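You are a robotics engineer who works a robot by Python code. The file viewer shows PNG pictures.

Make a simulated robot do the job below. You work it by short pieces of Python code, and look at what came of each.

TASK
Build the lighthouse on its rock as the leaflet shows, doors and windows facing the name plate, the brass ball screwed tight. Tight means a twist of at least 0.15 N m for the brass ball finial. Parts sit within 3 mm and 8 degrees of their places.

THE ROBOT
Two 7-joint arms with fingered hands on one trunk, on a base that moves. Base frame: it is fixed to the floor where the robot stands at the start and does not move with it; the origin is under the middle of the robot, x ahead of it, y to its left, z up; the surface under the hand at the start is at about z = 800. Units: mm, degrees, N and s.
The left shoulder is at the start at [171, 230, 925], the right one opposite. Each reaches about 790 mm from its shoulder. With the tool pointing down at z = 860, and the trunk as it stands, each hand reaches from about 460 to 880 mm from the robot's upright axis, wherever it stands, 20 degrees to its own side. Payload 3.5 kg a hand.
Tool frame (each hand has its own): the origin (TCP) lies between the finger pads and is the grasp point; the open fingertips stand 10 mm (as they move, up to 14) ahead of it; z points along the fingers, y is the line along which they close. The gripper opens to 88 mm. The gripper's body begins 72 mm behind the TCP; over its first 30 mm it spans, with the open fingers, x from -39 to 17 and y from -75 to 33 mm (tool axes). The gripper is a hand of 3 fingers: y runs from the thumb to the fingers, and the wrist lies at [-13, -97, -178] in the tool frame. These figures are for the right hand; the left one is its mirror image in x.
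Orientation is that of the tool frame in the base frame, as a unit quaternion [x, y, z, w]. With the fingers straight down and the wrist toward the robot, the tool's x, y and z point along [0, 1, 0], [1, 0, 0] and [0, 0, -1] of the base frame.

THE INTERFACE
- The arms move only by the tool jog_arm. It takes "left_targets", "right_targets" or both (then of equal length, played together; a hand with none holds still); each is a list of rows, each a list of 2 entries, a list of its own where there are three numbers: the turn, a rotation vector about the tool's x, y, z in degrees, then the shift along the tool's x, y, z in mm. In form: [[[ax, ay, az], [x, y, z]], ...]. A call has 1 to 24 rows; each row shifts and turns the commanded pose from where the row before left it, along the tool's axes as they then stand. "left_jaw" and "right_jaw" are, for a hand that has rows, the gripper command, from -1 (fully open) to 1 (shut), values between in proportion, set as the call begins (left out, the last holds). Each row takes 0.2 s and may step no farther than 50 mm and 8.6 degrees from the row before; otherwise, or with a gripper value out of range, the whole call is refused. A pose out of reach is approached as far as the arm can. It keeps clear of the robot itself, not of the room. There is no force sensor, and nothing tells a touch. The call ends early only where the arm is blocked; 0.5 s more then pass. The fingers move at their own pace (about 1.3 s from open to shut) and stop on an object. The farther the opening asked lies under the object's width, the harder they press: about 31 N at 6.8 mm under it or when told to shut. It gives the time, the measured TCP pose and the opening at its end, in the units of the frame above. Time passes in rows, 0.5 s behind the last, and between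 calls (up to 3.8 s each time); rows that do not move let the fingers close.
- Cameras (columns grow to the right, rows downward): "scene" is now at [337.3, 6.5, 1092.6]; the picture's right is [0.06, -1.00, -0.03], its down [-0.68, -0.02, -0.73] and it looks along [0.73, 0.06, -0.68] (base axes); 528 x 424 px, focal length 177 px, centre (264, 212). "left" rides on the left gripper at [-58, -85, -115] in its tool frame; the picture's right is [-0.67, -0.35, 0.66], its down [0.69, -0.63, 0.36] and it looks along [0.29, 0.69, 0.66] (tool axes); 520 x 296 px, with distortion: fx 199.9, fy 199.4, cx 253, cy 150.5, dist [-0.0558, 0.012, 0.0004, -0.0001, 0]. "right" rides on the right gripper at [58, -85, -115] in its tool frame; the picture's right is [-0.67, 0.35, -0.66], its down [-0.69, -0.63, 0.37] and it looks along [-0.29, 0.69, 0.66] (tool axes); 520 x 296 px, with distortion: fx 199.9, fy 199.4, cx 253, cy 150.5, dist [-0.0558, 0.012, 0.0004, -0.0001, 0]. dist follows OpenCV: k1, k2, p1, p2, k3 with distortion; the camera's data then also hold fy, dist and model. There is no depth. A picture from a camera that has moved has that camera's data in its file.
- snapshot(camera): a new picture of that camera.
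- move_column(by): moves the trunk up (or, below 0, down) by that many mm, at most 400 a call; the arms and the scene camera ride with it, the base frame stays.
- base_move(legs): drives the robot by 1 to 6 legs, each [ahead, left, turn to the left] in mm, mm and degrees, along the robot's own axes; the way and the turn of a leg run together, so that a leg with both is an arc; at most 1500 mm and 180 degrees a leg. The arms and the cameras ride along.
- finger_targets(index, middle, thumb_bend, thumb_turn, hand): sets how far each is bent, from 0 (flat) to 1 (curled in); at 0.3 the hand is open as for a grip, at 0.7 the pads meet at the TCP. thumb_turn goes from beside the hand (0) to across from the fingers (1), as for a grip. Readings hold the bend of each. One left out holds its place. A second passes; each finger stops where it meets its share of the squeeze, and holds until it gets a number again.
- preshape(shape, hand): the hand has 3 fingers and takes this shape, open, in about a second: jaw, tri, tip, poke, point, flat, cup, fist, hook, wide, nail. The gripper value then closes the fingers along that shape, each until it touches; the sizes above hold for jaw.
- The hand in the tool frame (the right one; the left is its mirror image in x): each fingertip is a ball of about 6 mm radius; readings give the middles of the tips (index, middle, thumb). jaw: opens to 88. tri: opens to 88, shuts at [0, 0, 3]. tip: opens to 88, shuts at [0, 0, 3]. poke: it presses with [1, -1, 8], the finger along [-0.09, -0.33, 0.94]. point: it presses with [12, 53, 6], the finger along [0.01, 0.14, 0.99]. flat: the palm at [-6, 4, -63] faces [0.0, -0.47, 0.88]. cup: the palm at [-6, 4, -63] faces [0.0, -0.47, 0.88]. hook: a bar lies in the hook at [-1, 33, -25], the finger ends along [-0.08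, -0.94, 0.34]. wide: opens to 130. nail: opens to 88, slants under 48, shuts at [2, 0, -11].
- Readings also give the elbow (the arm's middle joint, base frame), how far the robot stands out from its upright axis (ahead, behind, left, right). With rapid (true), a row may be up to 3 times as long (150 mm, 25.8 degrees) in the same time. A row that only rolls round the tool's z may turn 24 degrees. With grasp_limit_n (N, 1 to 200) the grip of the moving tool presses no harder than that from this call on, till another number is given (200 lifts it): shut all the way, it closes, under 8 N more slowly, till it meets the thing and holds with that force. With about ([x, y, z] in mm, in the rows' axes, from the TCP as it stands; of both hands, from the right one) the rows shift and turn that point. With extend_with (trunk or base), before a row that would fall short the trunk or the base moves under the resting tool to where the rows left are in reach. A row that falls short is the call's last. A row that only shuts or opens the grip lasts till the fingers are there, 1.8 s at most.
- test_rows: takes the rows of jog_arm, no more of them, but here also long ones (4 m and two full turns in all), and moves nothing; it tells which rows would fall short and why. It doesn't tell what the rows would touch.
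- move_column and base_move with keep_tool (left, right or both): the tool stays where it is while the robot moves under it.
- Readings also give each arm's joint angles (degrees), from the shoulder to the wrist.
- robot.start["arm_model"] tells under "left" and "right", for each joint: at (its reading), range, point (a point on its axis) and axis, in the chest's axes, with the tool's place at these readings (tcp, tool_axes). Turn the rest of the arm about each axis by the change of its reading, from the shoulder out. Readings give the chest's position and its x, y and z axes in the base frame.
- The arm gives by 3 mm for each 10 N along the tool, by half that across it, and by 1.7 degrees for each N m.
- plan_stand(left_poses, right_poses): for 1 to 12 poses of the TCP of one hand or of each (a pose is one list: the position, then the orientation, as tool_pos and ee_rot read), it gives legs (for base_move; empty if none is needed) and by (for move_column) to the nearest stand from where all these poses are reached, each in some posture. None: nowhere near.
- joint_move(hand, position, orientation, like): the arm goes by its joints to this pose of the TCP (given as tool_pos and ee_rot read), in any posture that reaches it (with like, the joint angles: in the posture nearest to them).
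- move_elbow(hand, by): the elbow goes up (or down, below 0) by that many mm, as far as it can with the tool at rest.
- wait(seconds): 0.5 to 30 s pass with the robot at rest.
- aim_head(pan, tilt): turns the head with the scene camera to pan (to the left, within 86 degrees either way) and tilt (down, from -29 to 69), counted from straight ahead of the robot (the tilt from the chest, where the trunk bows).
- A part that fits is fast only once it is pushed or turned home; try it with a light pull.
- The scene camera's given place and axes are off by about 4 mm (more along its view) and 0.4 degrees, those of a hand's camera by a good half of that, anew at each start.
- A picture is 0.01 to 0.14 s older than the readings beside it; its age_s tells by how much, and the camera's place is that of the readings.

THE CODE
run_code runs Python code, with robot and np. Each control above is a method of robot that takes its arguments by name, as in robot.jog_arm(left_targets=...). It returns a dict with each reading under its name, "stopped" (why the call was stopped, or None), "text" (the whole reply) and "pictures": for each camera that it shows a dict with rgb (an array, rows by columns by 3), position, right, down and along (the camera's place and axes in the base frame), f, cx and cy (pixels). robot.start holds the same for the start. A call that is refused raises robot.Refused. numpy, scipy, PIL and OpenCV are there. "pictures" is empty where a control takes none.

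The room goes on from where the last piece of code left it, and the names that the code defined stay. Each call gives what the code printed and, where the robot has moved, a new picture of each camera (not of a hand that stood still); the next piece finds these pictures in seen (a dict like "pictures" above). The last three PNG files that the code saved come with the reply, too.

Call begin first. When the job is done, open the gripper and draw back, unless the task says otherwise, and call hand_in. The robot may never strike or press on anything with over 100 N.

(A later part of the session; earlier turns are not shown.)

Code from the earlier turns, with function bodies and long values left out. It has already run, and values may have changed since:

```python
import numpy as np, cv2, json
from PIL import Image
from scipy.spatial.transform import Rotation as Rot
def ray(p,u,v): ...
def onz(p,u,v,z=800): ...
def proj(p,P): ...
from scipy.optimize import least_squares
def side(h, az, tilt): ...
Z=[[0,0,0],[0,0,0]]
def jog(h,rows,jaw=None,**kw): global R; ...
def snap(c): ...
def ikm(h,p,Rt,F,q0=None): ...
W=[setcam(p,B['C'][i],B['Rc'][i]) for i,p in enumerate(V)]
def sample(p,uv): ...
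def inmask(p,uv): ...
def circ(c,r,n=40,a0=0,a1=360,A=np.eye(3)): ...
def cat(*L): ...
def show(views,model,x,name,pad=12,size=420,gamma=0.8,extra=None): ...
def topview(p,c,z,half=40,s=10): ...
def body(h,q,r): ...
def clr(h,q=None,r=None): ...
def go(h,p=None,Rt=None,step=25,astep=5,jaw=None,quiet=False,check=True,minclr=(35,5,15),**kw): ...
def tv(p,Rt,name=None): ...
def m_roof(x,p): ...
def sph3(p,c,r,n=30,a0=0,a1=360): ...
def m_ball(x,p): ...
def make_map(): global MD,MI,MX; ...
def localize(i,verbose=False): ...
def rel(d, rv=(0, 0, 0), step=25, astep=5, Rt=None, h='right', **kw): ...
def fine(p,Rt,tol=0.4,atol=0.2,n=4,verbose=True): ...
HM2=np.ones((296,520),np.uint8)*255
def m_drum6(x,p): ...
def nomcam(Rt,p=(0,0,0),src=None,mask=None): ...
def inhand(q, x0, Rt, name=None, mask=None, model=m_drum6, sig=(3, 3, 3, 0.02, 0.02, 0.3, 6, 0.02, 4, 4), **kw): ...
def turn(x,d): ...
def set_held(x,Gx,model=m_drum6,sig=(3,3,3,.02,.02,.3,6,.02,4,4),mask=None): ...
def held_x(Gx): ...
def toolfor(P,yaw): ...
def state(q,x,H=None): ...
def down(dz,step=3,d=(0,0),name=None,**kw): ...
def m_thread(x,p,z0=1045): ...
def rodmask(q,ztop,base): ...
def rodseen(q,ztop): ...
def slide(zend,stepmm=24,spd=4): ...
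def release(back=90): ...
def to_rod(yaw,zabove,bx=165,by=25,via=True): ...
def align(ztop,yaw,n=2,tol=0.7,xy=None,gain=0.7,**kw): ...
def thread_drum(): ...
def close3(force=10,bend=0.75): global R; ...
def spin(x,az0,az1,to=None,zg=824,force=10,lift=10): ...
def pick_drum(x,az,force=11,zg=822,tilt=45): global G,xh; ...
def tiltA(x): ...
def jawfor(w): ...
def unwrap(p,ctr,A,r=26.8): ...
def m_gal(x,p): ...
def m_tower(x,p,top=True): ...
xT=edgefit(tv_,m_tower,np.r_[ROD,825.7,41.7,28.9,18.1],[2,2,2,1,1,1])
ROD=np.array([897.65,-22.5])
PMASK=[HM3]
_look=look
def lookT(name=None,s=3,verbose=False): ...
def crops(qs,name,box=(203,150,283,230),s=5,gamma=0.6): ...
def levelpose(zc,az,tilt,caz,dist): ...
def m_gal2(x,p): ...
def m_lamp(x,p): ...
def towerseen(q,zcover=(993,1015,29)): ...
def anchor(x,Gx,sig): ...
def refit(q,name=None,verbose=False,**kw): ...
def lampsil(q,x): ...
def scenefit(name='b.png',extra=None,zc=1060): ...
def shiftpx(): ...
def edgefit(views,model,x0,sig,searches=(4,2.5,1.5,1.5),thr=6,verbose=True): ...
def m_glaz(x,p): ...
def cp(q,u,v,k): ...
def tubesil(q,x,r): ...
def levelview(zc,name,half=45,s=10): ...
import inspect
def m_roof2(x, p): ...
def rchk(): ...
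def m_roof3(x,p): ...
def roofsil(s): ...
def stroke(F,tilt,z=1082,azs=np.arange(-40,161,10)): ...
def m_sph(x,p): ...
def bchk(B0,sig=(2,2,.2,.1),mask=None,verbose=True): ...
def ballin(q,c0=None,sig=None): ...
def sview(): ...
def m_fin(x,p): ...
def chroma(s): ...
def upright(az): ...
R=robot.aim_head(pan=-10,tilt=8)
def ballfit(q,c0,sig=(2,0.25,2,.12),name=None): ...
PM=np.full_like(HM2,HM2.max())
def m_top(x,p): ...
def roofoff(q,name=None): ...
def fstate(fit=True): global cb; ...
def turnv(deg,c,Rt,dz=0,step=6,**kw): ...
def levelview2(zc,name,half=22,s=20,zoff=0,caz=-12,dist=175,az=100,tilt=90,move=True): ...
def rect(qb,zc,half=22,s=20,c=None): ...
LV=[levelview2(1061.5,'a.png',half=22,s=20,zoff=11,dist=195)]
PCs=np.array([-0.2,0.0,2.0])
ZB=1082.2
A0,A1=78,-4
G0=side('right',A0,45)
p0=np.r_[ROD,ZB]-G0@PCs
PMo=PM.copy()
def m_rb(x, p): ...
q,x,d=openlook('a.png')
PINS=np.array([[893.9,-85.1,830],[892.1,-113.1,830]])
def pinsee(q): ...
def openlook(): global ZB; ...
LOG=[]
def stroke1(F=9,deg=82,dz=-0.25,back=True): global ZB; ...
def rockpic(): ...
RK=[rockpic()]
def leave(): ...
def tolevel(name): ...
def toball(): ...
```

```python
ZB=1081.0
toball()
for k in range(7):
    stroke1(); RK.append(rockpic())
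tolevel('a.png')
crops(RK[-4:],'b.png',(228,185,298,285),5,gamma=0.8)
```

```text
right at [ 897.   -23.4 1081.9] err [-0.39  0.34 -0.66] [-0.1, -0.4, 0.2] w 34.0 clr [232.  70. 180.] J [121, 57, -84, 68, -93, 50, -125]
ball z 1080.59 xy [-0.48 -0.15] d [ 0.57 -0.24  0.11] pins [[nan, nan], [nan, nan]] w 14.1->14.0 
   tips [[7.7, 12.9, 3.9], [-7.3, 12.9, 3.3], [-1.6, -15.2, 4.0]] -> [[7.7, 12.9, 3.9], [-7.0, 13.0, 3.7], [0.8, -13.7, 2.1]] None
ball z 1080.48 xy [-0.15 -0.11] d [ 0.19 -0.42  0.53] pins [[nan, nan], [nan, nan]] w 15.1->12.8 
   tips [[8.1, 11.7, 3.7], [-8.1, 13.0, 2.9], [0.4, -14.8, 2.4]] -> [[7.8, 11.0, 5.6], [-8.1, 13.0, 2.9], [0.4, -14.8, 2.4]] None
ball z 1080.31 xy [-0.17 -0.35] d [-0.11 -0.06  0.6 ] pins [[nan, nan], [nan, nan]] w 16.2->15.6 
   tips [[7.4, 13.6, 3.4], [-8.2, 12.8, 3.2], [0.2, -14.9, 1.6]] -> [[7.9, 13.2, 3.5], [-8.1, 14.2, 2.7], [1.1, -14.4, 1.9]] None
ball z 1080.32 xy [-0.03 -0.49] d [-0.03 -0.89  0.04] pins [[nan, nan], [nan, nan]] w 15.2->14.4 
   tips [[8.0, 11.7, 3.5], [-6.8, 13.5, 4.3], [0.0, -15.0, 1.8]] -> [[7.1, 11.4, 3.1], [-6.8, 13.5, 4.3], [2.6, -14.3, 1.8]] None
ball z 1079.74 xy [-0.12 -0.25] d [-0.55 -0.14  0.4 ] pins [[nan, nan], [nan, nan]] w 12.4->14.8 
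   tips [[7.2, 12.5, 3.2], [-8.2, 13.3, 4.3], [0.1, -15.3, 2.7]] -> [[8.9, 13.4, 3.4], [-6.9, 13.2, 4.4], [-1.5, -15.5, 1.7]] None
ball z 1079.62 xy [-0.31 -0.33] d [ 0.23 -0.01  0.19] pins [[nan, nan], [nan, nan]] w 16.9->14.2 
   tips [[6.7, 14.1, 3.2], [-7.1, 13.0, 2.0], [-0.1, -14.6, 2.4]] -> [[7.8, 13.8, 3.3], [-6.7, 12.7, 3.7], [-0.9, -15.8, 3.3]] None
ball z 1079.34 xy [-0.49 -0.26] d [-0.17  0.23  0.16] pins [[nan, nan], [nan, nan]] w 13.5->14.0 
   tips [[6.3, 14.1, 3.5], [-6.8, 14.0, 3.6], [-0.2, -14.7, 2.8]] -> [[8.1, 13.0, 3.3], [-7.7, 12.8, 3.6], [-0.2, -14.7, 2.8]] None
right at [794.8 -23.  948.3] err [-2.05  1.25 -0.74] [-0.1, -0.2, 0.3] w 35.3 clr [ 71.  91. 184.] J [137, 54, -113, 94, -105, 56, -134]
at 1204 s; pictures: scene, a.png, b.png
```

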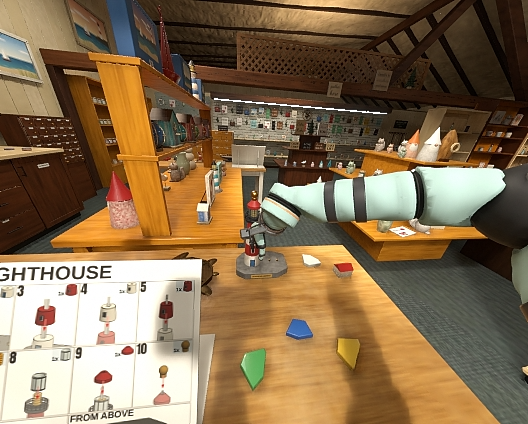

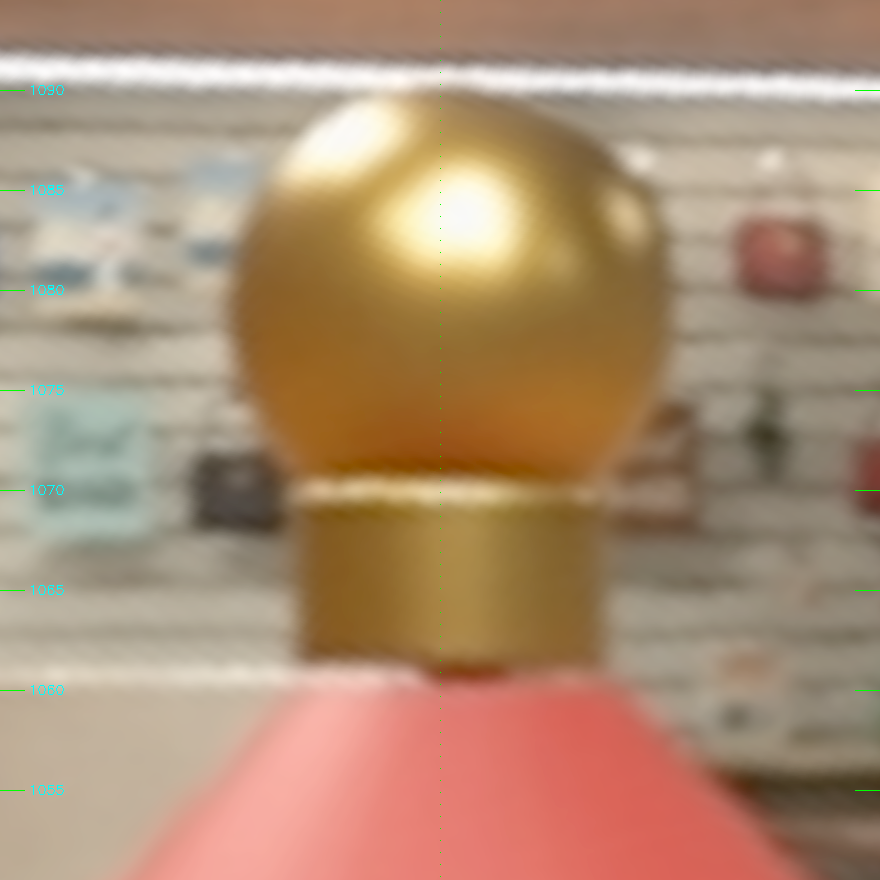

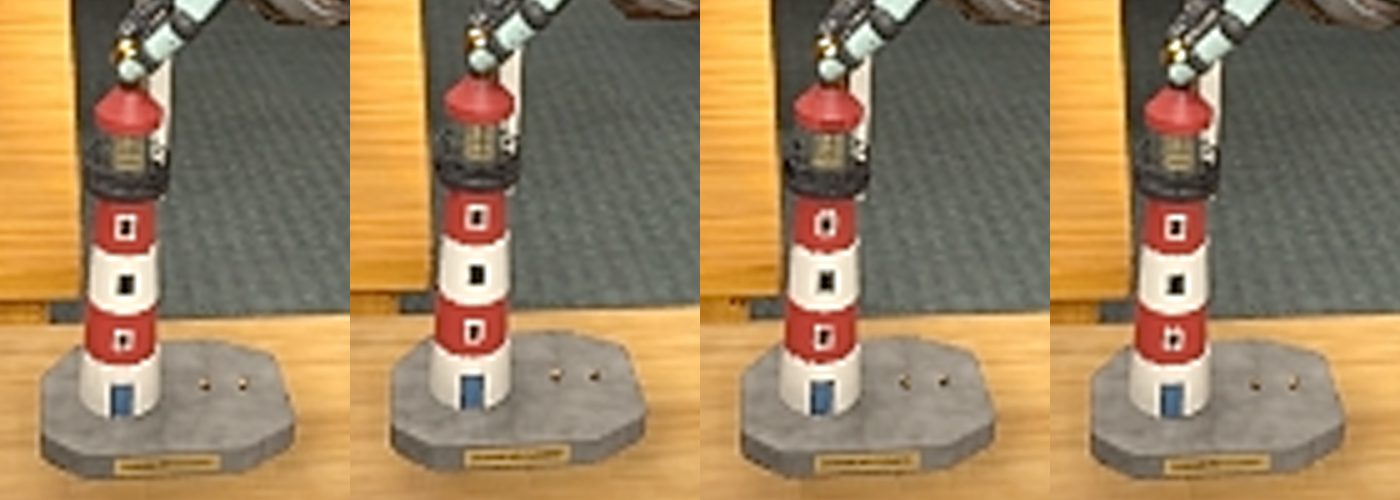

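```python
def frontpose(zc,dist,az,tilt,caz=-3.7):
    p,Rt,uv=levelpose(zc,az,tilt,caz,dist); c=nomcam(Rt,p,src=W[-1])
    P=np.array([np.r_[ROD,z] for z in(830,870,910,950,990)]+[[845,-60,812]])
    return p,Rt,proj(c,P).round().tolist()
for a in((1040,230,30,60),(1040,230,40,60),(1020,220,40,55),(1040,220,45,70),(1020,220,35,50)):
    p,Rt,uv=frontpose(*a); qq_,e,m=ikm('right',p,Rt,R); print(a,p,uv,round(e,1),round(m),clr('right',qq_))
```

```text
(1040, 230, 30, 60) [714.49 -74.69 913.97] [[116.0, 134.0], [108.0, 110.0], [97.0, 79.0], [83.0, 38.0], [64.0, -18.0], [162.0, 160.0]] 0.0 20 [ 70. 205. 152.]
(1040, 230, 40, 60) [725.43 -65.62 913.97] [[149.0, 129.0], [145.0, 105.0], [139.0, 76.0], [133.0, 38.0], [125.0, -11.0], [187.0, 158.0]] 0.0 18 [ 74. 200. 152.]
(1020, 220, 40, 55) [743.8  -59.22 895.03] [[160.0, 135.0], [154.0, 110.0], [147.0, 79.0], [139.0, 38.0], [127.0, -16.0], [201.0, 164.0]] 0.0 10 [ 80. 186. 128.]
(1040, 220, 45, 70) [724.69 -76.6  914.74] [[141.0, 106.0], [141.0, 81.0], [140.0, 50.0], [140.0, 9.0], [140.0, -47.0], [176.0, 144.0]] 0.0 22 [ 76. 191. 161.]
(1020, 220, 35, 50) [747.98 -58.54 897.04] [[158.0, 150.0], [149.0, 126.0], [139.0, 96.0], [125.0, 57.0], [108.0, 6.0], [202.0, 174.0]] 0.0 10 [ 79. 187. 125.]
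at 1204 s; pictures: none, as the robot has not moved
```

```python
go('right',[760,-80,1000],side('right',60,75),quiet=True)
p,Rt,uv=frontpose(1070,235,35,48); print(p,uv)
go('right',p,Rt)
qf=_look(); qf['rgb']=np.mean([snap('right')['rgb'] for _ in range(3)],0).astype(np.uint8)
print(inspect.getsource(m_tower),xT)
```

```text
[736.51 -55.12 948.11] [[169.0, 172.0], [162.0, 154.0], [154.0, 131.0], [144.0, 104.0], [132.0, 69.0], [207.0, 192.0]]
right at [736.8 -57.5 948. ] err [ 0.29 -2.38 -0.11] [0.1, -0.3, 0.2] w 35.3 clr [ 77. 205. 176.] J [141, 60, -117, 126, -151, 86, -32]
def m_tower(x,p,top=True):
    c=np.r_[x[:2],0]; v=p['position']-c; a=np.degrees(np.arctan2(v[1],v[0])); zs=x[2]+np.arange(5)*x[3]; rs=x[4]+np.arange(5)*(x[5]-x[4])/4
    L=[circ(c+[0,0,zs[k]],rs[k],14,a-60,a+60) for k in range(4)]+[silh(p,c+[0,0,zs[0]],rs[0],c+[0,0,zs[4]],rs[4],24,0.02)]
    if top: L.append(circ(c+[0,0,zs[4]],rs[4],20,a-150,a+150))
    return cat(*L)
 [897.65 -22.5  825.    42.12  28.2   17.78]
at 1208 s; pictures: scene, right
```

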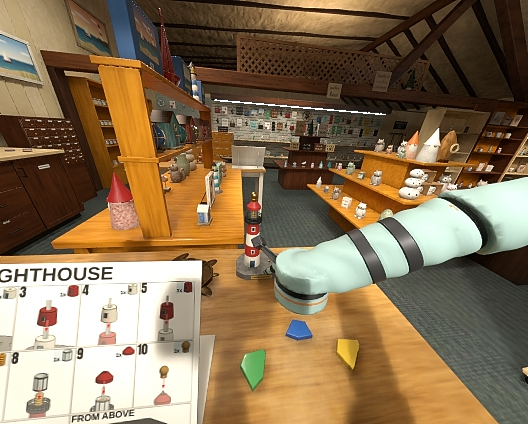

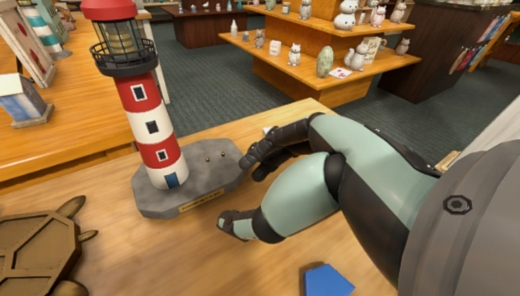

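```python
def towerwrap(q,name):
    qq=dict(q); qq['mask']=HM2; xt_=edgefit([qq],lambda x,p:m_tower(x,p,False),xT,[2,2,.3,.01,.01,.01],(2,1.5,1))
    A,Zz=np.meshgrid(np.radians(176.3+np.arange(-50,50,0.2)),np.arange(995,824,-0.2)); rr=xT[4]+(Zz-825)/(4*xT[3])*(xT[5]-xT[4])+0.3
    P=np.c_[(xt_[0]+rr*np.cos(A)).ravel(),(xt_[1]+rr*np.sin(A)).ravel(),Zz.ravel()]
    uv=proj(q,P).reshape(A.shape+(2,)).astype(np.float32); o=cv2.remap(q['rgb'],uv[...,0],uv[...,1],cv2.INTER_CUBIC)
    for a in(-8,0,8): o[::6,int((a+50)*5)]=(0,255,0) if a==0 else (0,255,255)
    g=cv2.cvtColor(o,cv2.COLOR_RGB2GRAY).astype(float)
    t=topview(q,[895,-55],825,half=85,s=5)
    Image.fromarray(np.hstack([o[:850],t])).save(name); return o
o=towerwrap(qf,'a.png')
```

```text
fit [897.7  -22.77 825.64  42.12  28.2   17.78] n [102] medabs [0.25]
at 1208 s; pictures: a.png
```

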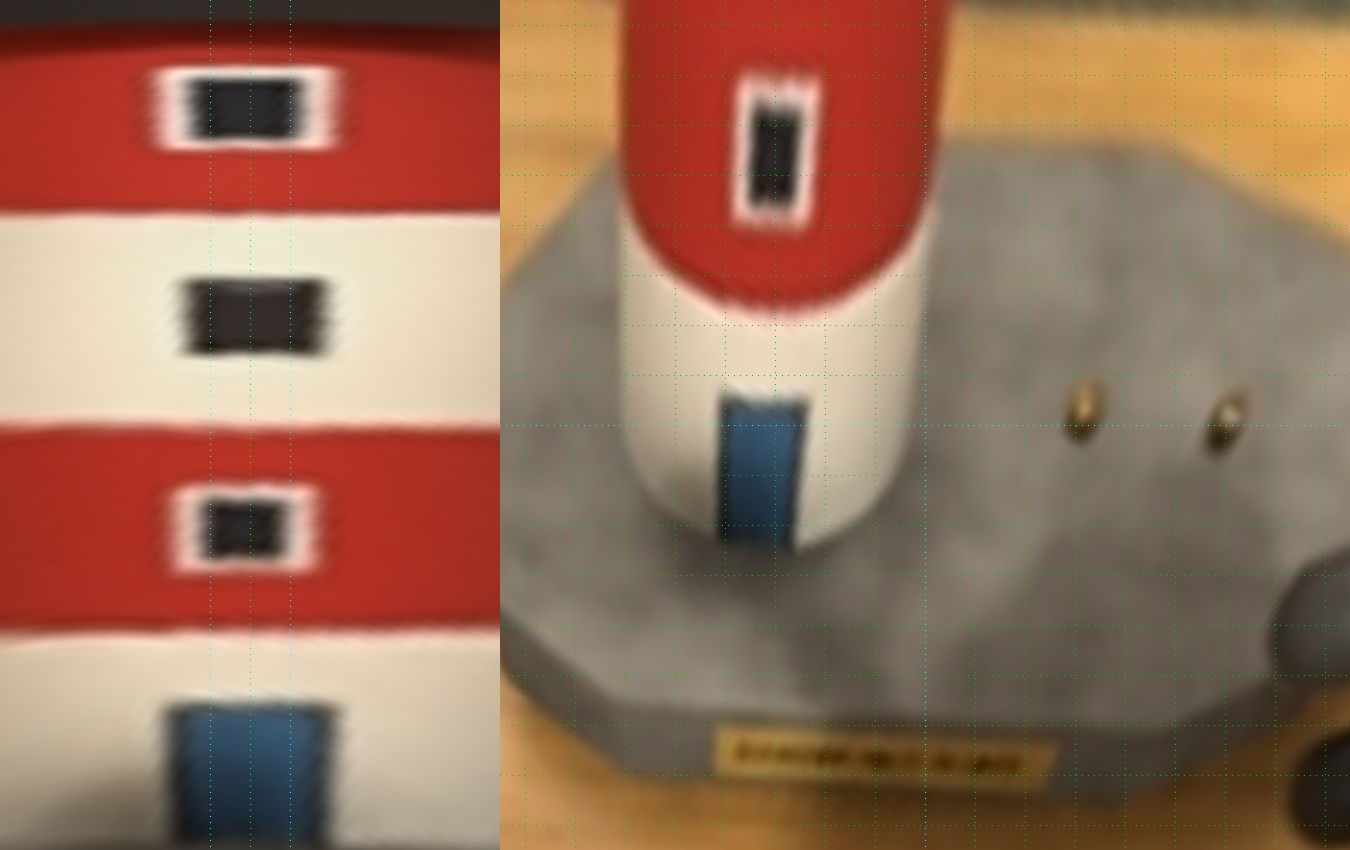

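```python
def winyaw(q):
    o=towerseen(q); c=ROD+o; out=[]
    for z0,z1,thr in((926,937,0.55),(884,894,0.5)):
        A,Zz=np.meshgrid(176.3+np.arange(-30,30,0.25),np.arange(z0,z1,1.)); rr=xT[4]+(Zz-825)/(4*xT[3])*(xT[5]-xT[4])+0.3
        P=np.c_[(c[0]+rr*np.cos(np.radians(A))).ravel(),(c[1]+rr*np.sin(np.radians(A))).ravel(),Zz.ravel()]
        uv=proj(q,P); 
        if uv[:,1].max()>294: out.append(np.nan); continue
        g=sample(q,uv)[:,0].reshape(A.shape).mean(0); w=np.clip(0.5*(g.min()+np.percentile(g,80))-g,0,None)
        out.append((w*(A[0]-176.3)).sum()/w.sum())
    return np.round(out,1)
print(winyaw(qf),[winyaw(l['qc']) for l in LOG[-3:]])
def tstroke(F,deg=60,sub=10,dz=-0.15,lim=2.5):
    global ZB
    q,x,d=openlook()
    for k in range(3):
        if np.linalg.norm(d)<0.8: break
        jog('right',[[[0,0,0],(0.7*d).tolist()]]); q,x,d=openlook()
    c=PCs+d; ZB=0.5*(ZB+x[2]); print('ball z %.2f d %s'%(x[2],d))
    jog('right',[Z,Z],jaw=1,grasp_limit_n=F); jog('right',[Z]); qs=[_look()]; y0=winyaw(qs[0]); done=0; rk=[rockpic()]
    print('  0',y0,R['right_fingertips'],R['right_gripper_width'])
    while done<deg:
        turnv(-sub,c,q['tR'],dz=dz*sub/deg,step=3.4); done+=sub; qq=_look(); qs.append(qq); y=winyaw(qq); rk.append(rockpic())
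        az=np.degrees(np.arctan2(qq['tR'][1,2],qq['tR'][0,2]))
        print('  %d az %.1f'%(done,az),y,pinsee(qq).tolist(),R['right_fingertips'],R['right_gripper_width'],R['stopped'])
        if y[0]-y0[0]<-lim or R['stopped']: print('  TURNING'); break
    TS.append(dict(qs=qs,rk=rk,c=c,Rt=q['tR'],done=done)); return TS[-1]
def tback(t):
    jog('right',[Z,Z],jaw=jawfor(36)); turnv(t['done'],t['c'],t['Rt'],step=8)
TS=[]
go('right',[760,-80,1040],side('right',50,60),quiet=True)
ZB=1079.3; toball()
t=tstroke(9)
crops(t['qs'],'a.png',(195,156,335,296),3)
```

```text
[ 1.1 -1.4] [array([ 1.2, -1.8]), array([ 0.7, -1.8]), array([ 0.8, -1.5])]
right at [ 898.5  -21.7 1080.4] err [ 1.11  2.04 -0.46] [-0.4, 0.5, 0.1] w 35.3 clr [232.  68. 178.] J [129, 57, -97, 68, -80, 45, -126]
ball z 1079.50 d [ 0.5  -0.01 -0.35]
  0 [ 0.9 -1.8] [[6.4, 13.8, 3.0], [-7.0, 13.8, 3.5], [-0.2, -14.3, 3.4]] 16.2
Traceback (most recent call last):
  File "code179", line 24, in tstroke
    print('  %d az %.1f'%(done,az),y,pinsee(qq).tolist(),R['right_fingertips'],R['right_gripper_width'],R['stopped'])
                                     ~~~~~~^^^^
  File "code173", line 8, in pinsee
    yy,xx=np.mgrid[j-5:j+6,i-5:i+6]; out.append(onz(q,[(xx*w).sum()/w.sum(),(yy*w).sum()/w.sum()],828)[:2]-P[:2])
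                                                ~~~^^^^^^^^^^^^^^^^^^^^^^^^^^^^^^^^^^^^^^^^^^^^^^^^^^^
  File "code3", line 13, in onz
    o,d=ray(p,u,v); return o+d*(z-o[2])/d[2]
        ~~~^^^^^^^
  File "code3", line 7, in ray
    x,y=cv2.undistortPointsIter(np.array([[[u,v]]],float),K,np.array(p['dist']),None,None,(3,50,1e-9)).ravel() if hasattr(cv2,'undistortPointsIter') else cv2.undistortPoints(np.array([[[u,v]]],float),K,np.array(p['dist'])).ravel()
                                ~~~~~~~~^^^^^^^^^^^^^^^^^
ValueError: setting an array element with a sequence. The requested array has an inhomogeneous shape after 3 dimensions. The detected shape was (1, 1, 2) + inhomogeneous part.
at 1220 s; pictures: scene, right
```

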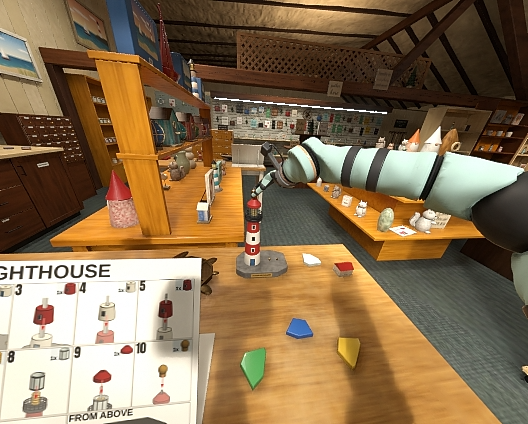

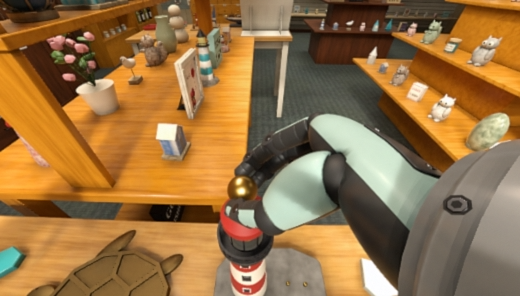

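```python
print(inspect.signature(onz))
def pinsee(q):
    out=[]; a=q['rgb'].astype(float); c=np.clip(a[...,0]-a[...,2]-35,0,None)
    for P in PINS:
        u=proj(q,P-[0,0,2])[0]; i,j=np.round(u).astype(int); w=c[max(0,j-5):j+6,i-5:i+6]
        if w.shape!=(11,11) or w.sum()<20 or not inmask(dict(q,mask=PM),u[None])[0]: out.append([np.nan]*2); continue
        yy,xx=np.mgrid[j-5:j+6,i-5:i+6]; out.append(onz(q,(xx*w).sum()/w.sum(),(yy*w).sum()/w.sum(),828)[:2]-P[:2])
    return np.round(np.array(out,float).reshape(2,2),1)
print(pinsee(W[-1]),winyaw(W[-1]))
tback(dict(done=10,c=PCs,Rt=W[-1]['tR']))
t=tstroke(9)
crops(t['qs'],'a.png',(195,156,335,296),3)
```

```text
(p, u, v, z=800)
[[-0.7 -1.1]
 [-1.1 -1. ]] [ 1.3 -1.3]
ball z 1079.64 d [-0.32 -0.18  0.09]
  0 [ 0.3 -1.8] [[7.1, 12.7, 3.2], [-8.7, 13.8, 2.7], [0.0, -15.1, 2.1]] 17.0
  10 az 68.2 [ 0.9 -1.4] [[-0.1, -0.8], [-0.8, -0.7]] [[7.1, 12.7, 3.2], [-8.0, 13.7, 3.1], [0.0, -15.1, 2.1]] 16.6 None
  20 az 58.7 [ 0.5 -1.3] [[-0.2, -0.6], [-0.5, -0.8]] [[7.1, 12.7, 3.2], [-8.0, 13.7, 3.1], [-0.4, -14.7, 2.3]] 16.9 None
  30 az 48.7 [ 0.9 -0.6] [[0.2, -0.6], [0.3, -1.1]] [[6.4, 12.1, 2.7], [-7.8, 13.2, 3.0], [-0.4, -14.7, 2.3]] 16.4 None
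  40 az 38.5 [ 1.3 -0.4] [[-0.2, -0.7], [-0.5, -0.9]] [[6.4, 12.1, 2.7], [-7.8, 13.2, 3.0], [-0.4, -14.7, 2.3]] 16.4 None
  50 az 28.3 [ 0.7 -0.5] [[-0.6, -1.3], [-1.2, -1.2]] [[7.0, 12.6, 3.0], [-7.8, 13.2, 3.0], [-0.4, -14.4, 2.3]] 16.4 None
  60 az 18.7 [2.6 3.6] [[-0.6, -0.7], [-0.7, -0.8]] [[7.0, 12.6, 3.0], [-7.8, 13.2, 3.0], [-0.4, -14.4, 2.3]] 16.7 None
at 1231 s; pictures: scene, right, a.png
```

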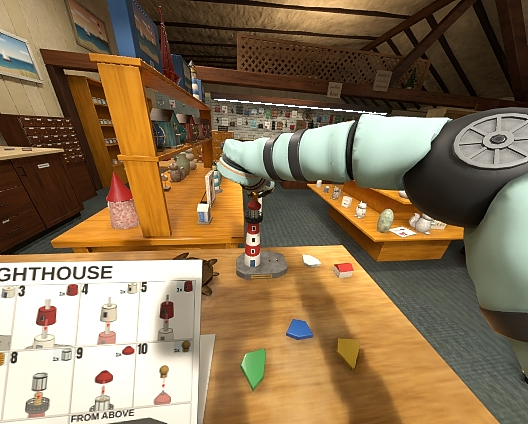

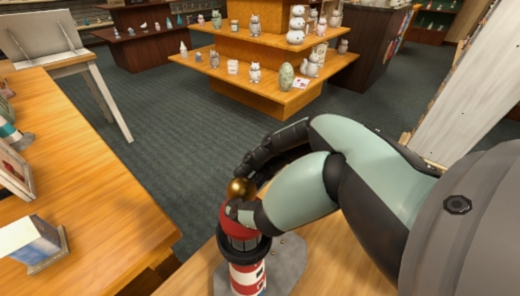

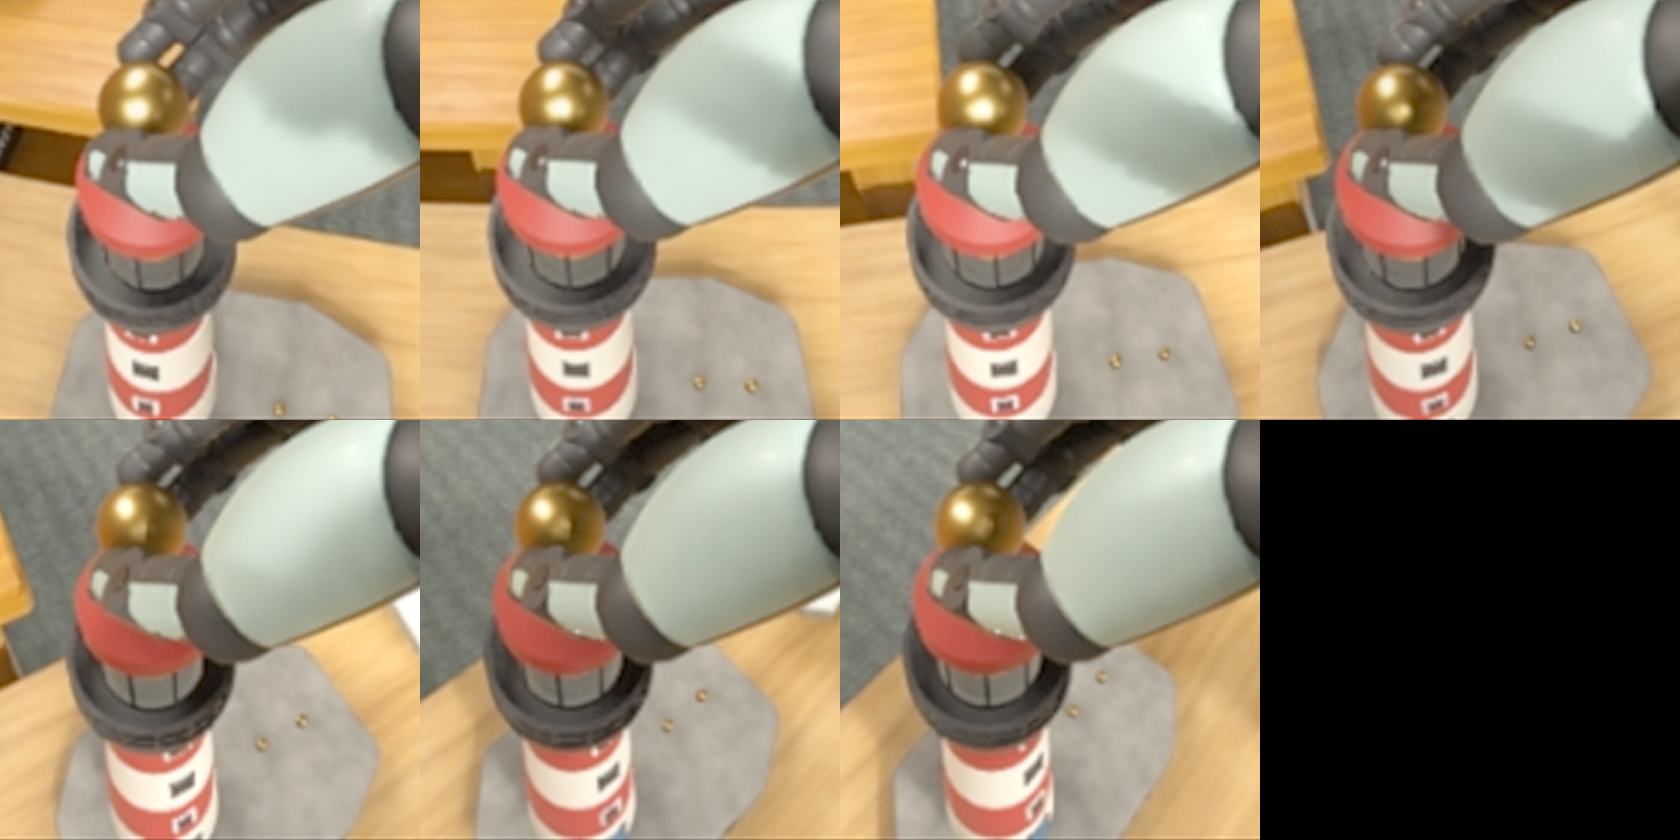

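```python
def tstroke(F,deg=60,sub=10,dz=-0.15,lim=2.5):
    global ZB
    q,x,d=openlook()
    for k in range(3):
        if np.linalg.norm(d)<0.8: break
        jog('right',[[[0,0,0],(0.7*d).tolist()]]); q,x,d=openlook()
    c=PCs+d; ZB=0.5*(ZB+x[2]); print('ball z %.2f d %s'%(x[2],d))
    jog('right',[Z,Z],jaw=1,grasp_limit_n=F); jog('right',[Z]); qs=[_look()]; y0=winyaw(qs[0]); done=0; flag=False
    print('  0',y0,R['right_fingertips'],R['right_gripper_width'])
    while done<deg:
        turnv(-sub,c,q['tR'],dz=dz*sub/deg,step=3.4); done+=sub; qq=_look(); qs.append(qq); y=winyaw(qq); pn=pinsee(qq)
        az=np.degrees(np.arctan2(qq['tR'][1,2],qq['tR'][0,2]))
        print('  %d az %.1f'%(done,az),y,pn.tolist(),R['right_fingertips'],R['right_gripper_width'],R['stopped'])
        if y[0]-y0[0]<-lim or pn[1,0]<PX0-2.5 or R['stopped']: print('  TURNING'); flag=True; break
    TS.append(dict(qs=qs,c=c,Rt=q['tR'],done=done,flag=flag)); return TS[-1]
PX0=-0.7
for k in range(2):
    tback(t); t=tstroke(9)
    if t['flag']: break
crops(t['qs'],'a.png',(195,156,335,296),3)
```

```text
ball z 1079.17 d [ 0.34  0.4  -0.54]
  0 [ 0.4 -1.9] [[6.6, 13.8, 3.0], [-7.4, 13.4, 3.0], [0.0, -14.9, 1.7]] 16.4
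  10 az 68.9 [ 0.8 -1.4] [[-0.2, -0.5], [-0.3, -0.9]] [[6.6, 13.8, 3.0], [-7.8, 13.7, 4.4], [-0.9, -15.6, 2.1]] 16.7 None
  20 az 58.7 [ 0.6 -1.2] [[-0.2, -0.5], [-0.3, -0.9]] [[6.6, 13.8, 3.0], [-6.7, 12.8, 3.4], [-0.9, -15.6, 2.1]] 16.8 None
  30 az 48.8 [ 0.9 -0.4] [[-0.3, -1.0], [-0.1, -1.4]] [[6.6, 13.8, 3.0], [-6.7, 12.8, 3.4], [-0.9, -15.6, 2.1]] 16.8 None
  40 az 38.2 [ 1.4 -0.6] [[-0.5, -0.8], [-0.7, -0.7]] [[6.6, 13.8, 3.0], [-6.7, 12.8, 3.4], [-0.9, -15.6, 2.1]] 16.8 None
  50 az 28.6 [ 0.1 -0.5] [[-0.3, -0.7], [-0.6, -1.1]] [[6.6, 13.8, 3.0], [-6.7, 12.8, 3.4], [-0.5, -15.2, 2.1]] 16.7 None
  60 az 18.7 [ 0.2 -0.7] [[-0.5, -0.7], [-0.7, -0.8]] [[7.3, 12.5, 2.7], [-7.0, 12.8, 3.8], [-0.5, -15.2, 2.1]] 16.8 None
ball z 1078.80 d [-0.33  0.2  -0.54]
  0 [ 1.6 -1. ] [[8.2, 11.8, 4.0], [-8.5, 13.3, 3.6], [-0.3, -15.1, 2.0]] 16.2
  10 az 68.4 [ 1.  -1.3] [[-0.3, -0.3], [-0.0, -0.6]] [[8.2, 11.8, 4.0], [-8.1, 13.1, 3.4], [-0.3, -15.1, 2.0]] 15.8 None
  20 az 58.8 [ 0.8 -1.4] [[0.1, -0.7], [-0.3, -0.5]] [[8.2, 11.8, 4.0], [-8.1, 13.1, 3.4], [-0.3, -15.1, 2.0]] 15.6 None
  30 az 48.8 [ 0.5 -1.1] [[-0.3, -0.3], [-0.4, -0.5]] [[8.2, 11.8, 4.0], [-7.3, 12.1, 4.0], [0.9, -16.3, 2.0]] 14.9 None
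  40 az 38.3 [ 0.6 -1. ] [[-0.0, -0.8], [-0.2, -0.8]] [[8.2, 11.8, 4.0], [-6.8, 12.4, 2.8], [0.9, -14.9, 2.0]] 15.1 None
  50 az 29.1 [ 0.6 -0.6] [[-0.3, -0.4], [-0.7, -0.4]] [[8.2, 11.8, 4.0], [-6.8, 12.4, 2.8], [0.9, -14.9, 2.0]] 15.5 None
  60 az 18.6 [ 0.9 -0.3] [[-0.3, -0.8], [-0.5, -1.2]] [[8.2, 11.8, 4.0], [-6.8, 12.4, 2.8], [0.9, -14.9, 2.0]] 15.5 None
at 1257 s; pictures: scene, a.png
```

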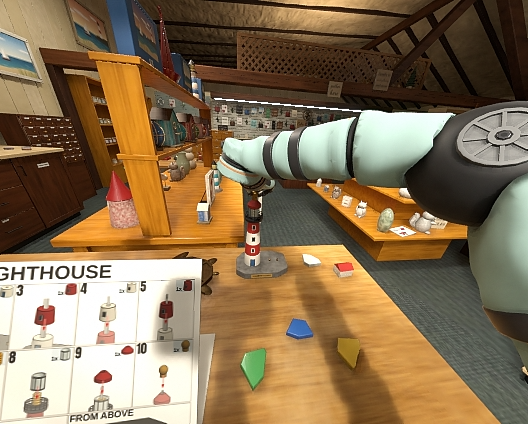

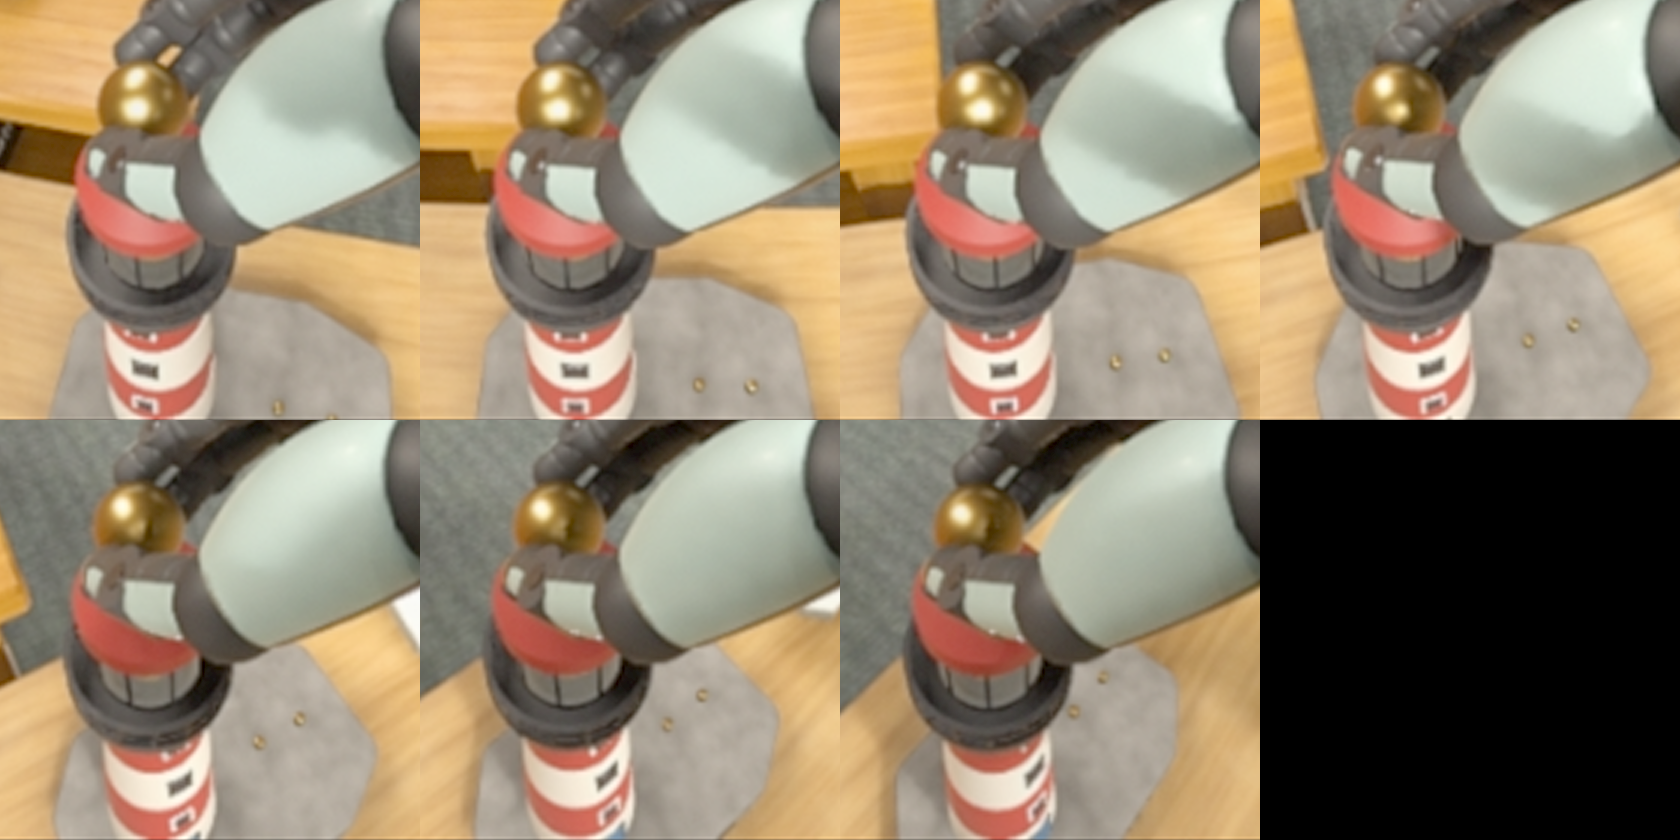

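```python
def thumbpos(q):
    # centroid of the pale patch on the thumb's last joint
    a=q['rgb'].astype(float)[200:232,232:258]; g=a[...,1]; hi=np.percentile(g,85); lo=np.percentile(g,15)
    m=((g>0.5*(hi+lo))&(a[...,1]>a[...,0])).astype(np.uint8); n,lab,st,cen=cv2.connectedComponentsWithStats(m)
    k=1+st[1:,4].argmax(); return (cen[k]+[232,200]).round(1).tolist()
for t_ in TS: print([thumbpos(q) for q in t_['qs']])
for k in range(2):
    tback(t); t=tstroke(9); print([thumbpos(q) for q in t['qs']])
    if t['flag']: break
crops(TS[-2]['qs']+[TS[-2]['qs'][-1]]+t['qs'],'a.png',(210,160,280,240),5)
```

```text
[[245.5, 217.7], [245.8, 217.3], [246.0, 217.8], [246.2, 217.9], [246.3, 217.6], [246.0, 216.4], [245.6, 215.8]]
[[245.4, 217.7], [246.1, 217.7], [246.1, 217.6], [246.2, 217.8], [246.4, 217.7], [245.7, 216.7], [245.4, 216.6]]
[[245.4, 218.3], [245.3, 218.7], [245.4, 218.7], [244.6, 217.4], [244.7, 217.1], [245.0, 216.2], [244.6, 216.1]]
ball z 1078.81 d [-0.09 -0.08 -0.74]
  0 [ 1.2 -1.5] [[7.7, 12.3, 3.7], [-7.4, 12.7, 2.1], [0.4, -15.3, 1.8]] 14.5
  10 az 68.2 [ 1.6 -1. ] [[-0.2, -0.6], [-0.0, -0.6]] [[7.6, 12.2, 3.0], [-7.9, 12.0, 4.5], [-1.0, -15.6, 1.6]] 14.2 None
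  20 az 58.2 [ 0.5 -1.3] [[-0.1, -0.5], [-0.6, -0.4]] [[7.6, 12.2, 3.0], [-7.9, 12.8, 3.9], [0.5, -15.1, 3.4]] 12.6 None
  30 az 48.4 [ 0.5 -0.6] [[-0.3, -0.9], [-0.3, -1.2]] [[7.6, 12.2, 3.0], [-8.8, 11.5, 3.0], [0.5, -15.1, 3.4]] 12.5 None
  40 az 38.3 [ 0.7 -0.3] [[-0.4, -0.8], [-0.7, -0.7]] [[7.6, 12.2, 3.0], [-8.1, 13.2, 3.7], [-0.5, -14.8, 3.6]] 13.0 None
  50 az 28.5 [ 0.3 -0.1] [[-0.2, -0.7], [-0.5, -0.8]] [[7.6, 12.2, 3.0], [-8.1, 13.2, 3.7], [-0.5, -14.8, 3.6]] 13.0 None
  60 az 18.1 [ 0.9 -0.1] [[-0.4, -0.4], [-0.8, -0.7]] [[7.1, 11.4, 2.4], [-7.8, 12.2, 3.3], [-2.2, -14.3, 1.9]] 14.5 None
[[246.0, 217.6], [246.6, 218.1], [246.0, 216.6], [245.9, 216.3], [246.3, 216.3], [246.6, 215.7], [246.6, 217.0]]
ball z 1079.01 d [ 0.25 -0.52  0.39]
  0 [ 1.1 -1.8] [[7.9, 12.2, 3.9], [-7.8, 13.1, 2.8], [-0.6, -14.7, 2.0]] 14.9
  10 az 68.4 [ 1.3 -1.2] [[0.0, -0.6], [-0.3, -0.7]] [[8.5, 12.2, 3.8], [-7.8, 13.1, 2.8], [-1.2, -15.7, 2.5]] 15.8 None
  20 az 58.4 [ 0.7 -0.7] [[-0.4, -1.1], [-0.9, -1.2]] [[8.5, 12.2, 3.8], [-6.7, 13.5, 2.9], [0.6, -15.1, 1.8]] 16.3 None
  30 az 48.6 [ 0.8 -0.4] [[-0.3, -0.8], [-0.6, -0.8]] [[8.5, 12.2, 3.8], [-6.7, 13.5, 2.9], [0.6, -15.1, 1.8]] 16.3 None
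  40 az 38.6 [0.7 0.2] [[-0.8, -0.9], [-0.8, -1.0]] [[8.5, 12.2, 3.8], [-6.7, 13.5, 2.9], [0.6, -15.1, 1.8]] 15.8 None
  50 az 28.5 [ 0.5 -0.6] [[-0.8, -0.9], [-0.7, -1.1]] [[7.0, 12.9, 4.0], [-6.7, 13.5, 2.9], [1.3, -14.8, 2.2]] 15.1 None
  60 az 18.9 [0.6 0.3] [[-0.5, -0.7], [-0.7, -0.6]] [[7.4, 13.1, 4.2], [-6.5, 13.8, 2.6], [0.6, -14.2, 2.2]] 15.0 None
[[245.4, 217.3], [246.1, 218.3], [245.3, 217.7], [245.6, 217.5], [245.6, 217.5], [245.0, 215.3], [245.3, 214.6]]
at 1281 s; pictures: scene, a.png
```

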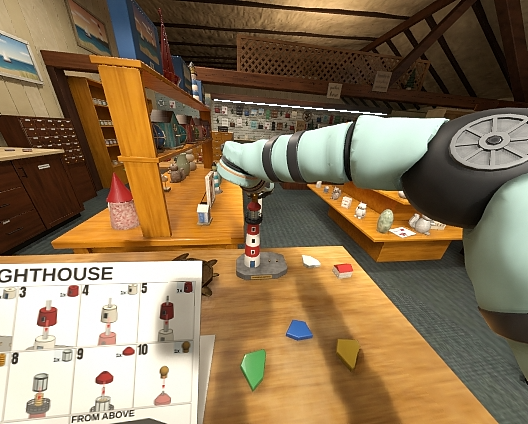

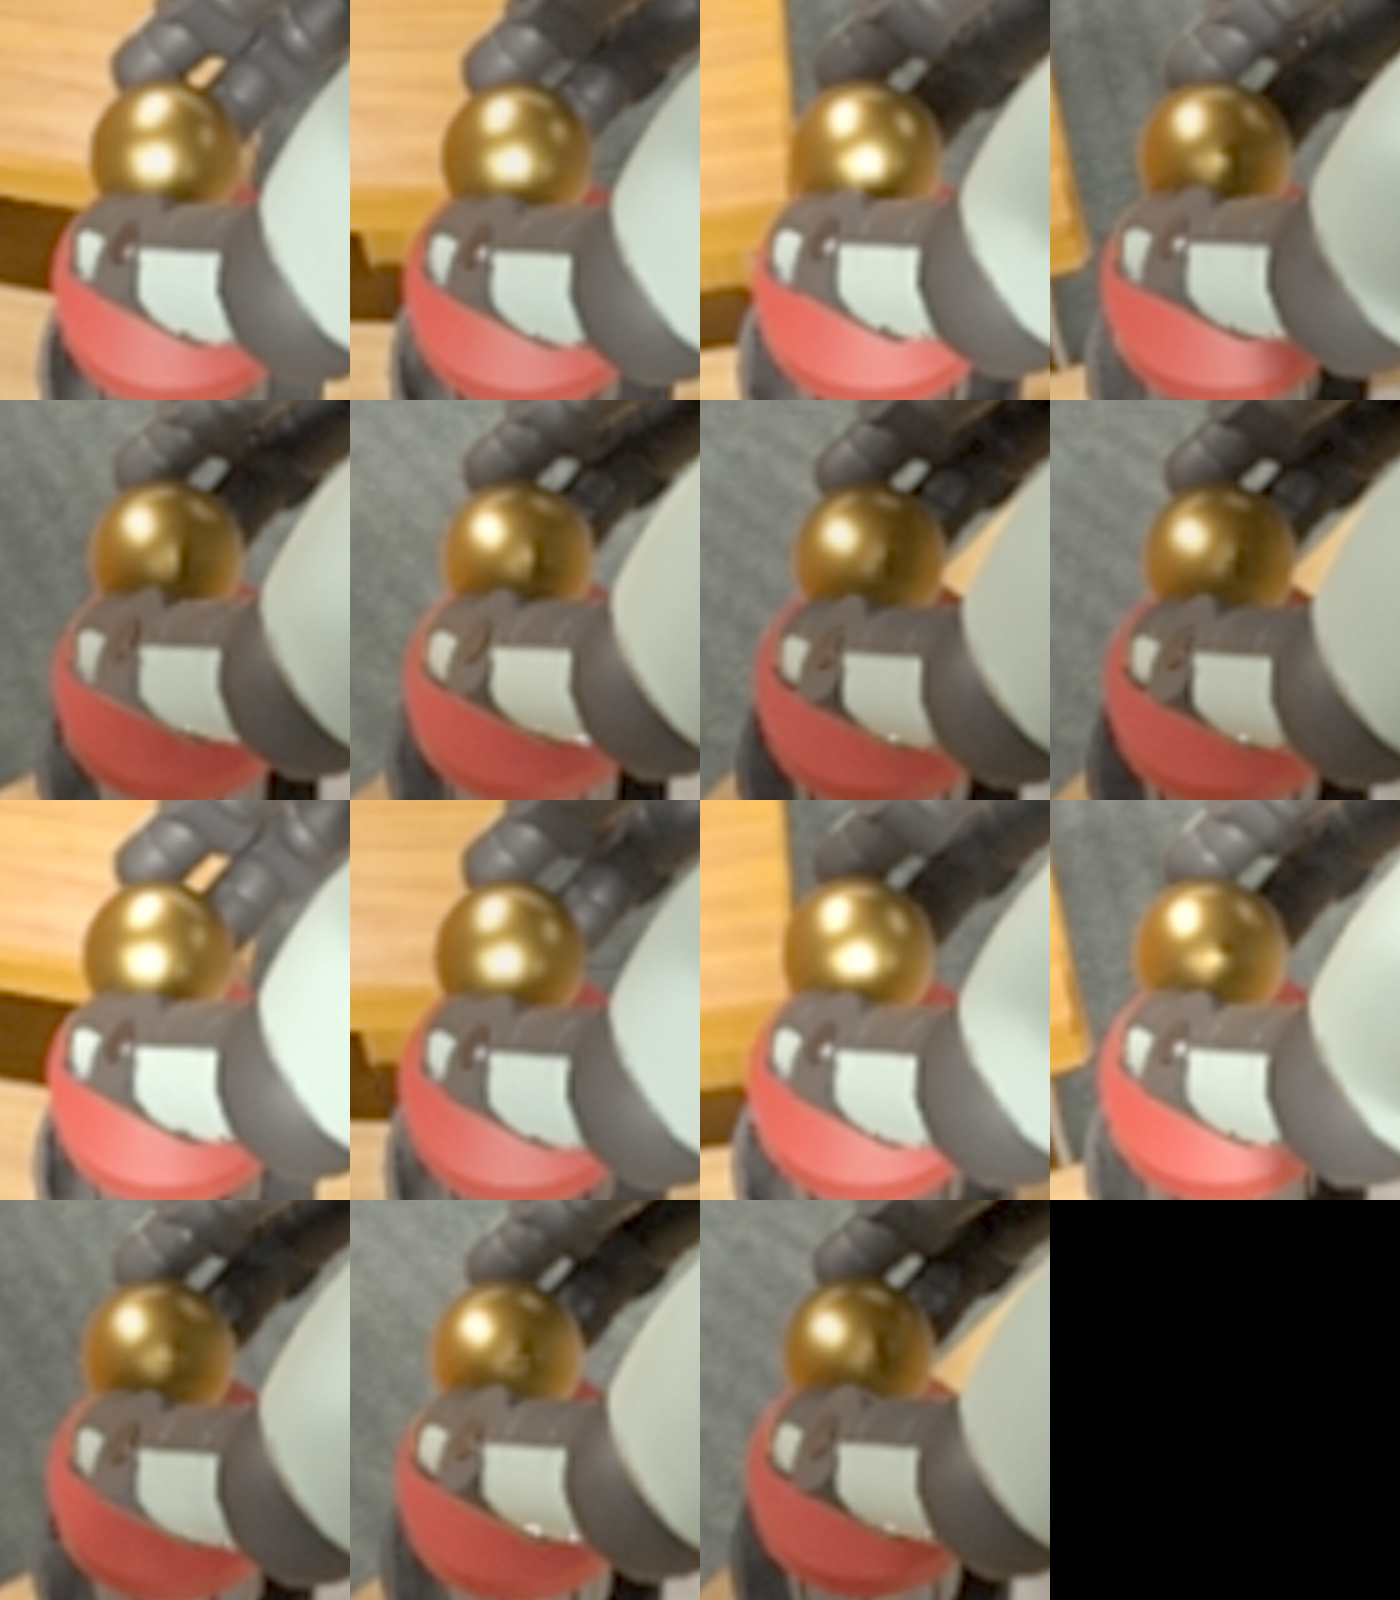

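```python
def relrot(qa,qb):
    # small camera motion between two hand pictures, from tracked background points; world rotation in degrees
    ga=cv2.cvtColor(np.asarray(qa['rgb']),cv2.COLOR_RGB2GRAY); gb=cv2.cvtColor(np.asarray(qb['rgb']),cv2.COLOR_RGB2GRAY)
    m=np.zeros_like(ga); m[6:-6,6:-6]=255; m[cv2.erode(PM.astype(np.uint8),np.ones((25,25),np.uint8))==0]=0; m[150:,190:]=0
    pa=cv2.goodFeaturesToTrack(ga,400,0.02,5,mask=m); pb,st,er=cv2.calcOpticalFlowPyrLK(ga,gb,pa,None,winSize=(15,15),maxLevel=2,criteria=(3,40,1e-3))
    pa,pb=pa[st[:,0]==1,0],pb[st[:,0]==1,0]
    ra=np.array([ray(qa,*u)[1] for u in pa]); rb_=np.array([ray(qa,*u)[1] for u in pb]); ra/=np.linalg.norm(ra,axis=1)[:,None]; rb_/=np.linalg.norm(rb_,axis=1)[:,None]
    dist=np.clip(np.where(ra[:,2]<-0.05,(qa['position'][2]-500)/np.maximum(-ra[:,2],0.05),4000),500,4000); keep=dist>1100
    def f(x):
        r=(Rot.from_rotvec(x).apply(rb_)-ra)[keep]*200; return r.ravel()
    s=least_squares(f,np.zeros(3),loss='soft_l1',f_scale=0.15,x_scale=1e-3); return np.degrees(s.x),int(keep.sum()),float(np.median(abs(s.fun)))
for l in LOG:
    r,n,e=relrot(l['qe'],l['qo']); print('free stroke: turn on opening',r.round(3).tolist(),n,round(e,2),'shift',(l['qo']['tp']-l['qe']['tp']).round(1))
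qe=_look(); jog('right',[Z,Z],jaw=jawfor(36)); qo=_look()
print('now',relrot(qe,qo),qo['tp']-qe['tp'])
```

```text
free stroke: turn on opening [-0.132, 0.007, 0.05] 221 0.03 shift [-1.  -1.3 -0.6]
free stroke: turn on opening [-0.106, -0.062, 0.075] 221 0.04 shift [-0.6 -0.8 -0.4]
free stroke: turn on opening [-0.07, -0.045, 0.079] 222 0.07 shift [-0.6 -1.1 -1. ]
free stroke: turn on opening [0.048, -0.03, -0.068] 227 0.05 shift [-0.3  0.1  0.8]
free stroke: turn on opening [-0.048, 0.077, -0.054] 223 0.06 shift [ 0.9 -0.7  0.6]
free stroke: turn on opening [-0.116, 0.023, 0.056] 208 0.08 shift [ 0.  -0.  -1.2]
free stroke: turn on opening [-0.096, 0.05, 0.056] 223 0.1 shift [-1.8 -0.3 -2. ]
free stroke: turn on opening [-0.077, -0.134, -0.014] 227 0.05 shift [ 0.9 -1.9 -0.9]
free stroke: turn on opening [-0.102, 0.105, 0.131] 237 0.06 shift [-0.7  0.3 -1.7]
free stroke: turn on opening [-0.047, -0.059, -0.066] 218 0.11 shift [-0.5 -1.6  1.2]
free stroke: turn on opening [-0.058, -0.061, 0.075] 221 0.04 shift [-0.6 -0.1 -0.8]
free stroke: turn on opening [-0.097, -0.052, 0.074] 211 0.06 shift [-1.4 -0.6  0.8]
now (array([-0.04, -0.05, -0.15]), 229, 0.06211219861850213) [-0.45 -0.12  0.08]
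at 1282 s; pictures: scene, right
```

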